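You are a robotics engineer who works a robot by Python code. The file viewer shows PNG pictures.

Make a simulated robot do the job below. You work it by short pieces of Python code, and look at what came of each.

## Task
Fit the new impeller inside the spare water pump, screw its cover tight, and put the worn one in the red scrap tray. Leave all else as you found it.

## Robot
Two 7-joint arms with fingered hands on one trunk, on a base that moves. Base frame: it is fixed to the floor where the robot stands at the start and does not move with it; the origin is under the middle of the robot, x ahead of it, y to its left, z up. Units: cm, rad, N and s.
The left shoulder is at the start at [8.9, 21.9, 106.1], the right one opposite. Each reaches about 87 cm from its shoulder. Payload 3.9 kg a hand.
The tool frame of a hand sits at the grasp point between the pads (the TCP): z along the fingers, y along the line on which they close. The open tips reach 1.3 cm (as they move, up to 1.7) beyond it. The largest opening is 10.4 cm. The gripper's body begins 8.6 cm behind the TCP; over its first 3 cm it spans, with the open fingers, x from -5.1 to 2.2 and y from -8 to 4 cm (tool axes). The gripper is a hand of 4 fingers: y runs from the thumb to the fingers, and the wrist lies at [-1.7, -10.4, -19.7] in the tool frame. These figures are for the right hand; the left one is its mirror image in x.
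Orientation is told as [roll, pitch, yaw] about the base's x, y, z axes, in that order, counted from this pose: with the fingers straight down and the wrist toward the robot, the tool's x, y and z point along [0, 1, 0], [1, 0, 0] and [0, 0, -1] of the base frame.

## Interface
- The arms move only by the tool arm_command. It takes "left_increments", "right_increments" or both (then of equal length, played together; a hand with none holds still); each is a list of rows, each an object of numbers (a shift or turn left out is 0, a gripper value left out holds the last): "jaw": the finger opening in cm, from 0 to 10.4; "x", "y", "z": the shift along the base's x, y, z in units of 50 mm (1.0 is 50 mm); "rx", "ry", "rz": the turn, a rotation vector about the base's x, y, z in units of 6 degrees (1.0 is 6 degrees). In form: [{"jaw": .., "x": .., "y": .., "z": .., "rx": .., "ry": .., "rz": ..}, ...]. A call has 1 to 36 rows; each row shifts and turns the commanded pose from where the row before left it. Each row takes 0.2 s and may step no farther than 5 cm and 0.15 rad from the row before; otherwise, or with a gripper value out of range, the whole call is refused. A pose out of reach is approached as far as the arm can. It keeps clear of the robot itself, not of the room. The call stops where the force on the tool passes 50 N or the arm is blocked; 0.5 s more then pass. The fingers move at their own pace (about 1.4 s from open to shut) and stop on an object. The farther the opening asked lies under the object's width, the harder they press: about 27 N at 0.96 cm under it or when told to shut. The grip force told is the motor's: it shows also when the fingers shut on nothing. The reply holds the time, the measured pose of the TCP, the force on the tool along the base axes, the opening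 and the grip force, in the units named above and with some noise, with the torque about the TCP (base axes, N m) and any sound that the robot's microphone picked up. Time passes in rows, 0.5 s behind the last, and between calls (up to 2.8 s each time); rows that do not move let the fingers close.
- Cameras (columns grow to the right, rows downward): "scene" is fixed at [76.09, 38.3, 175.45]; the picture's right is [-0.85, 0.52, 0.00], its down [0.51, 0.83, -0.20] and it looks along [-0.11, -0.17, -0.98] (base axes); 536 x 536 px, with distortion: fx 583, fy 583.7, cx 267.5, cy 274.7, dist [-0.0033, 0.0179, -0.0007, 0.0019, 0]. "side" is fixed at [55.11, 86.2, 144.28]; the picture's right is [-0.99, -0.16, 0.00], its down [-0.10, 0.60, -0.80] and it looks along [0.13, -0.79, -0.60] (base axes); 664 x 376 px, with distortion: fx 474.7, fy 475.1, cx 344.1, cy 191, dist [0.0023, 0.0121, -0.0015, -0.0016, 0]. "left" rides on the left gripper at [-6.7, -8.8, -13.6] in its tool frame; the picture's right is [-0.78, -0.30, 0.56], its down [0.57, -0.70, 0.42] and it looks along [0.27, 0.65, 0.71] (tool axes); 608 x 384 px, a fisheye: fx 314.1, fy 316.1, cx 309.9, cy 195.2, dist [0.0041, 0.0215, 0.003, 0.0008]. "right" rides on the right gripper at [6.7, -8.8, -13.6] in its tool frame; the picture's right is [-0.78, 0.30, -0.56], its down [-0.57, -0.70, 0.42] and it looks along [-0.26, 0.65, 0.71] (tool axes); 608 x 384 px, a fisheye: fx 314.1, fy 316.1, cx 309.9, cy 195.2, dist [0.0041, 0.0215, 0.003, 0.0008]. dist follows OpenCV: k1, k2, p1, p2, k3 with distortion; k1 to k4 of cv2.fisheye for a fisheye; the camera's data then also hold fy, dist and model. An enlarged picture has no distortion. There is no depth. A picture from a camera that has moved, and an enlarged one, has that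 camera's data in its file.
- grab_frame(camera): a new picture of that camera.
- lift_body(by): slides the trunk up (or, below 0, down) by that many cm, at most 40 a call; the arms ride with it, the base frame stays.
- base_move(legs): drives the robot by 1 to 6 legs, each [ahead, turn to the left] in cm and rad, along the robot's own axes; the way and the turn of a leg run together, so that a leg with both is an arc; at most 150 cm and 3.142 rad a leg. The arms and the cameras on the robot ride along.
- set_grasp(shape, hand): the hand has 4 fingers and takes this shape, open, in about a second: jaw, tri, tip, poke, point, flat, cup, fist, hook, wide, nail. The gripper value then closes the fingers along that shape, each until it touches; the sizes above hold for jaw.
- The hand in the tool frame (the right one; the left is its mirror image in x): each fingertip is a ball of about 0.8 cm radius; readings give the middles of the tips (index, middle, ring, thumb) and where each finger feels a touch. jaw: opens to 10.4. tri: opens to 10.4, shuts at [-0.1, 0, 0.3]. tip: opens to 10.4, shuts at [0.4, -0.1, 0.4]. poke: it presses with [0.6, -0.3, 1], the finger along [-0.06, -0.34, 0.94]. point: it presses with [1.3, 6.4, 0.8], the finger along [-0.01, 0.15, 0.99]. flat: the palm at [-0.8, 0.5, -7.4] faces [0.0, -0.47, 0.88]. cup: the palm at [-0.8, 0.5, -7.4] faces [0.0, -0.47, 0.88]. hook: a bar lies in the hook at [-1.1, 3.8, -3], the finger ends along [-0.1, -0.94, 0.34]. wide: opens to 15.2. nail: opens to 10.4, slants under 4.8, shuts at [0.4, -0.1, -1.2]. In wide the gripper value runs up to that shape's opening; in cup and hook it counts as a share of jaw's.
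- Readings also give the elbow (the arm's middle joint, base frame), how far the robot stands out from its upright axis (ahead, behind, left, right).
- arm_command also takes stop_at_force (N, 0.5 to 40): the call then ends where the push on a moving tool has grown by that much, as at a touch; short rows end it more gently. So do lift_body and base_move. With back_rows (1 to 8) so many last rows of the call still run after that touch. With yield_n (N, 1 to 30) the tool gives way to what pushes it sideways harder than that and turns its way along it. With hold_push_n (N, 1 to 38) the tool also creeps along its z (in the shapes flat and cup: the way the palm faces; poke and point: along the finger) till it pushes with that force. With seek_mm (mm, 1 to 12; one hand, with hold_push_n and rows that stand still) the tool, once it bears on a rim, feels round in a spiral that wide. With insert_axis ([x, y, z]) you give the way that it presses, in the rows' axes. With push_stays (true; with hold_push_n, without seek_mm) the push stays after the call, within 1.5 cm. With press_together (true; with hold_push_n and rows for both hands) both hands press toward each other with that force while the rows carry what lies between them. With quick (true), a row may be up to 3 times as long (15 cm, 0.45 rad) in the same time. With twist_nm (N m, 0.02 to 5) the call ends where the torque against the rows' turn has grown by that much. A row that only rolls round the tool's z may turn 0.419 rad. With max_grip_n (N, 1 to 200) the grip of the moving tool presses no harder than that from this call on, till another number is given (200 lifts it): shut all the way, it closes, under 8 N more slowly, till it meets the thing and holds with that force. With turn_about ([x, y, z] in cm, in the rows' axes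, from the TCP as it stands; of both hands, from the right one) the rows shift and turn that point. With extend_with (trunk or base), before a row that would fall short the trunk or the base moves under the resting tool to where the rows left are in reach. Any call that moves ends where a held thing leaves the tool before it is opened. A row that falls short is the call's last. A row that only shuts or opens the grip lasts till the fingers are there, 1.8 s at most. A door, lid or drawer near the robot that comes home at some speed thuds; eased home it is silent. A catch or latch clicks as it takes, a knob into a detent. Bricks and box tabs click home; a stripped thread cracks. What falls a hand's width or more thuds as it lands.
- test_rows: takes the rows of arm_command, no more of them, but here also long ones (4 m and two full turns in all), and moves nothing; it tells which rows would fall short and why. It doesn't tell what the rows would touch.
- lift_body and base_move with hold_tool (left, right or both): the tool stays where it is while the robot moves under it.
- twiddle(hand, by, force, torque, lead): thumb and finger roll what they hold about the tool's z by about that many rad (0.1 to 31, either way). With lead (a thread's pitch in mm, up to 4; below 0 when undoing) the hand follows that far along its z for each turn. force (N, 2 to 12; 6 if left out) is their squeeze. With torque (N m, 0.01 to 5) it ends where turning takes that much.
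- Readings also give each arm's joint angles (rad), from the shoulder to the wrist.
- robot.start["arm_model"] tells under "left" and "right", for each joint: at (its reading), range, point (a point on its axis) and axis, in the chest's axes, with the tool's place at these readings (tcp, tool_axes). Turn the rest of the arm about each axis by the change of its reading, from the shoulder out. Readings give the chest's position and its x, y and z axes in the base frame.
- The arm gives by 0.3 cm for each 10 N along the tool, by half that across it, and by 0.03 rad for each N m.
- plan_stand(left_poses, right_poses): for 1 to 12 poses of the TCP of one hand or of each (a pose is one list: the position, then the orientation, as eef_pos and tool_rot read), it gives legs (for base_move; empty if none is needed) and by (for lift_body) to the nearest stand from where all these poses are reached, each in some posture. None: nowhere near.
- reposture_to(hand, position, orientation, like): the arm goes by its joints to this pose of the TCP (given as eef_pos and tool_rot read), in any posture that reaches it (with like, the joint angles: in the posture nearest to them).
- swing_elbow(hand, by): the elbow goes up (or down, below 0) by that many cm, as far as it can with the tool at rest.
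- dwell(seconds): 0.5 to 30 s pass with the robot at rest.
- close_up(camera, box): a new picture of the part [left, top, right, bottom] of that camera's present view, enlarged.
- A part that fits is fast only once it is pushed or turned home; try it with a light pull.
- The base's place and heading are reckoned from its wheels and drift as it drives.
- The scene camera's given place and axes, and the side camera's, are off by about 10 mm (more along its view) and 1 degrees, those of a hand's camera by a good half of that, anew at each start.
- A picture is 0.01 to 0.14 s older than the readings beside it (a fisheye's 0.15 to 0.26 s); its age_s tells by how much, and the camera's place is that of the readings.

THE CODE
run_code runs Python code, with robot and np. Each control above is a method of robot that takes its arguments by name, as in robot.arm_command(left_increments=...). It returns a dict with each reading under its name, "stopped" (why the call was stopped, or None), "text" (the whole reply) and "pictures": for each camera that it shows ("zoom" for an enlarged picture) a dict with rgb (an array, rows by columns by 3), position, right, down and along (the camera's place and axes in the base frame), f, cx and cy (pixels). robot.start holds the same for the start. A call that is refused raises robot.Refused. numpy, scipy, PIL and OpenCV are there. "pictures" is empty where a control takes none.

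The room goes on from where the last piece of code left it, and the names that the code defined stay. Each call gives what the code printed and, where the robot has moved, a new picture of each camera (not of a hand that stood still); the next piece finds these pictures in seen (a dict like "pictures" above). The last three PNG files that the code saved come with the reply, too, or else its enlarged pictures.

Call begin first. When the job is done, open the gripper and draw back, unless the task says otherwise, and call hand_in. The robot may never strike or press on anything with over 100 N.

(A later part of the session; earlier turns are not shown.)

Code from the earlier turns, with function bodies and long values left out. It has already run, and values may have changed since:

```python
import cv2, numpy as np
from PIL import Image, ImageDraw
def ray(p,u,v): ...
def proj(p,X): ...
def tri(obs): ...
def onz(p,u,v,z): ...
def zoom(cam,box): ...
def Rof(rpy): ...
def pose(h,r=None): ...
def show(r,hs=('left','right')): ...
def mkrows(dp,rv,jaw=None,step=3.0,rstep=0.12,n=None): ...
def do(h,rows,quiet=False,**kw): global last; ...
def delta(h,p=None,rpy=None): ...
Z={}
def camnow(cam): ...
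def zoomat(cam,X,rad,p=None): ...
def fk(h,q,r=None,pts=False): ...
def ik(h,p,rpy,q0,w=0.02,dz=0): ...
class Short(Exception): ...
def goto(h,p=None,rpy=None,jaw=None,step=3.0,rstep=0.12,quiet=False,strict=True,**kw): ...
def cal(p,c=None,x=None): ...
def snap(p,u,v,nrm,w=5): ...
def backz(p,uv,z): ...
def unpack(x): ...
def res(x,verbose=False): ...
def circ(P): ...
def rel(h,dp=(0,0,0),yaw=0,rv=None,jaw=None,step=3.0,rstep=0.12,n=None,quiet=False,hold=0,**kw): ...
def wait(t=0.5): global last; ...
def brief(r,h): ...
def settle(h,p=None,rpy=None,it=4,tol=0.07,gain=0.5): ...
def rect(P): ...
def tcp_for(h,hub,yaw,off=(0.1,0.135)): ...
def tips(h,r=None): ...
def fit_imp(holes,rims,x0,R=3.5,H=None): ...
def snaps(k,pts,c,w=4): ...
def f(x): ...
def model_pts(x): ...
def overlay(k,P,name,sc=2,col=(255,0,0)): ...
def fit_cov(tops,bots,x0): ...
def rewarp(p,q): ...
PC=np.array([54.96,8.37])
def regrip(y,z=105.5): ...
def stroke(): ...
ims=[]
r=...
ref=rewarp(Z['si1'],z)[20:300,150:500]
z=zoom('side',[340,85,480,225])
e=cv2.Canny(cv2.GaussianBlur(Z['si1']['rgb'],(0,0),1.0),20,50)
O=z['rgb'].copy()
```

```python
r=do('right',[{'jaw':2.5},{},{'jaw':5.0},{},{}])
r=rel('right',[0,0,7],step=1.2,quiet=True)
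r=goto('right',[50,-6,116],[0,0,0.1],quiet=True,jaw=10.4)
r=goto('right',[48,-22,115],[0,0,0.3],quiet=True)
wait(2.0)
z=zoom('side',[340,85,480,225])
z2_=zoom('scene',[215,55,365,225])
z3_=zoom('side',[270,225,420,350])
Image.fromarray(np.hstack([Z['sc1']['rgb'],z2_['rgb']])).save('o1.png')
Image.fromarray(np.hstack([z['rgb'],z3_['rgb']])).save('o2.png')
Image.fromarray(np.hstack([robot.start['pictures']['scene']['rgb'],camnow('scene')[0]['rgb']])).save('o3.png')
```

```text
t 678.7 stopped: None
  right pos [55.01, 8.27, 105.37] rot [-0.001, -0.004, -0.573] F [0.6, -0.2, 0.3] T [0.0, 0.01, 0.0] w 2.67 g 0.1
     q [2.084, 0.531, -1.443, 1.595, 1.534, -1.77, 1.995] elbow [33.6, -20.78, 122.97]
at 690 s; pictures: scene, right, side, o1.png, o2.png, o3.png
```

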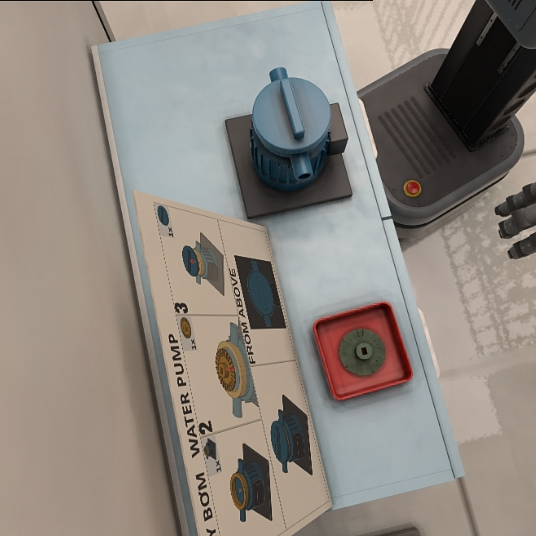

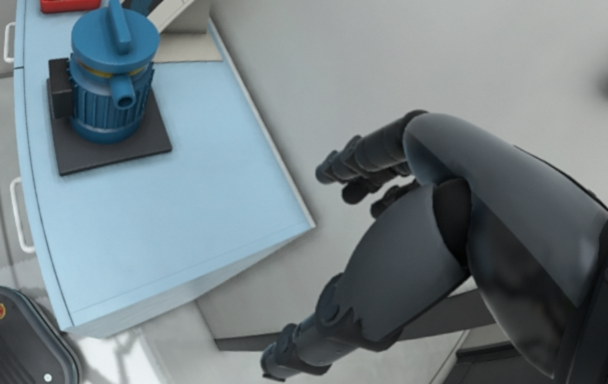

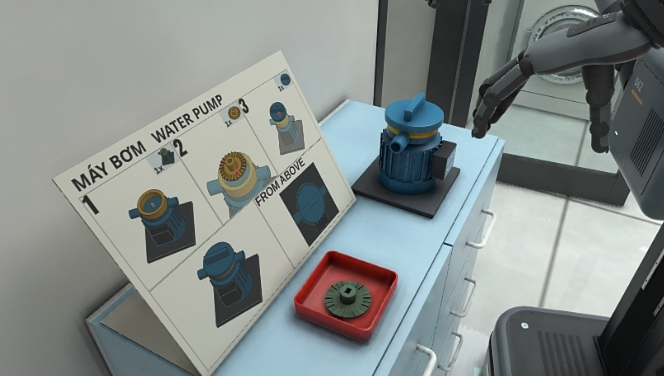

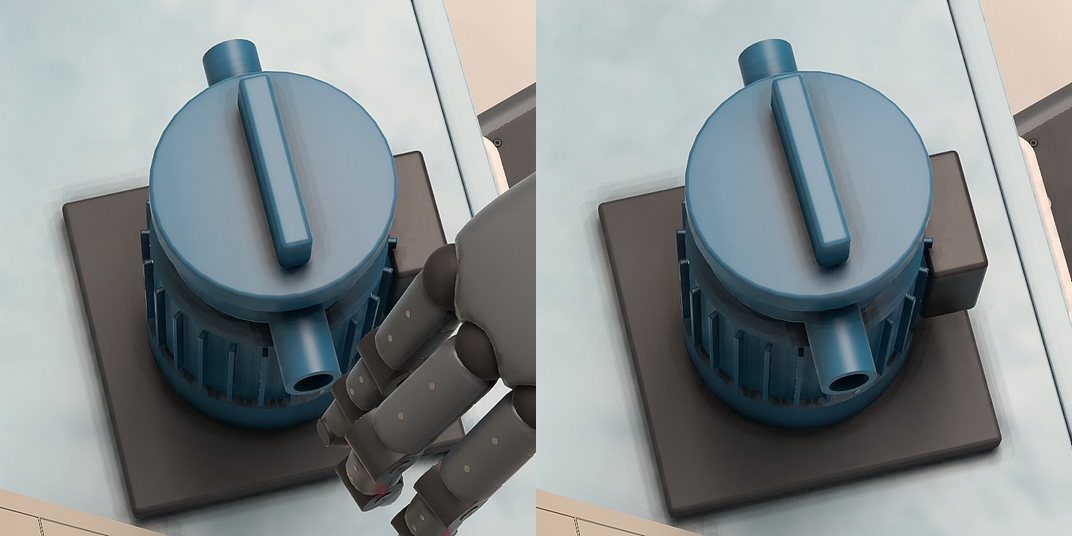

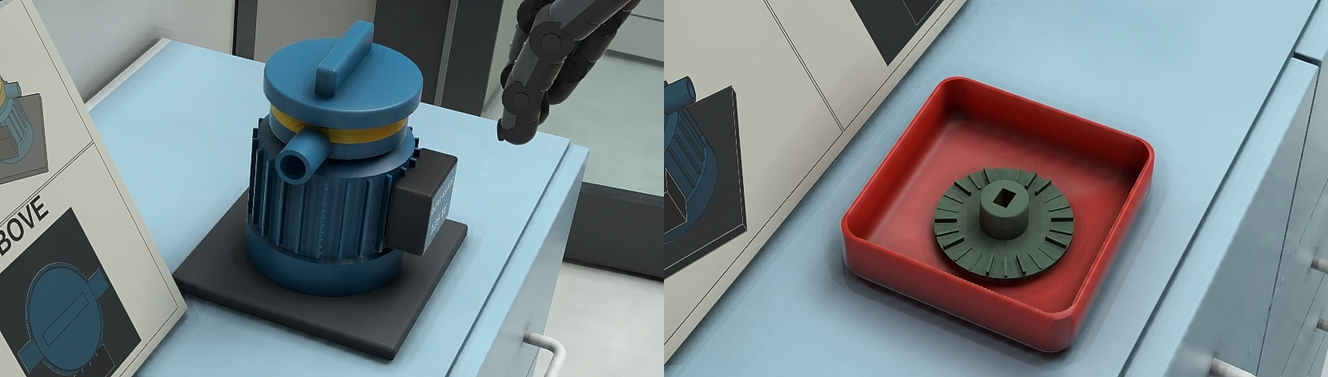

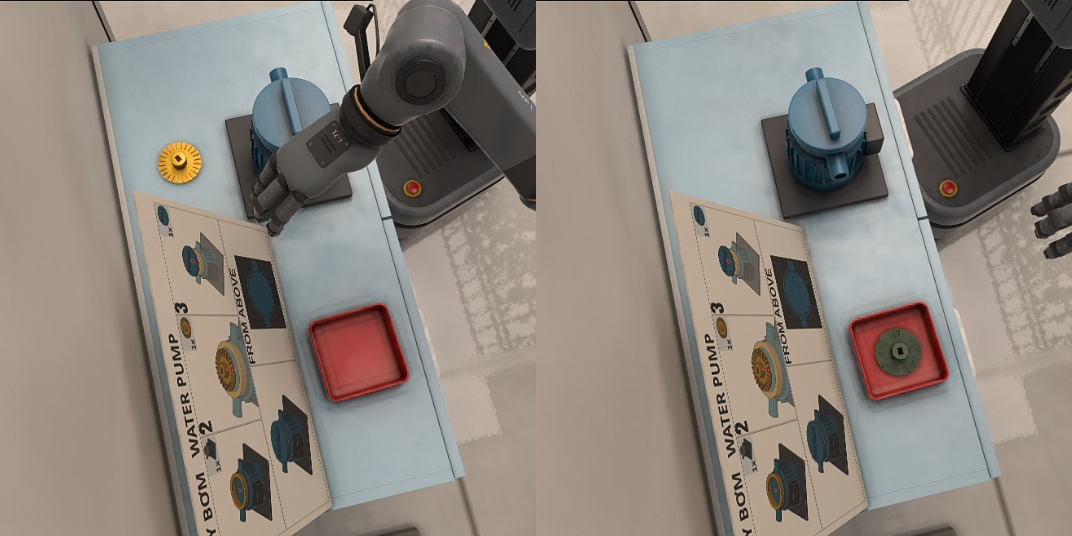

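Request:
hand_in()

```text
Handed in.
```

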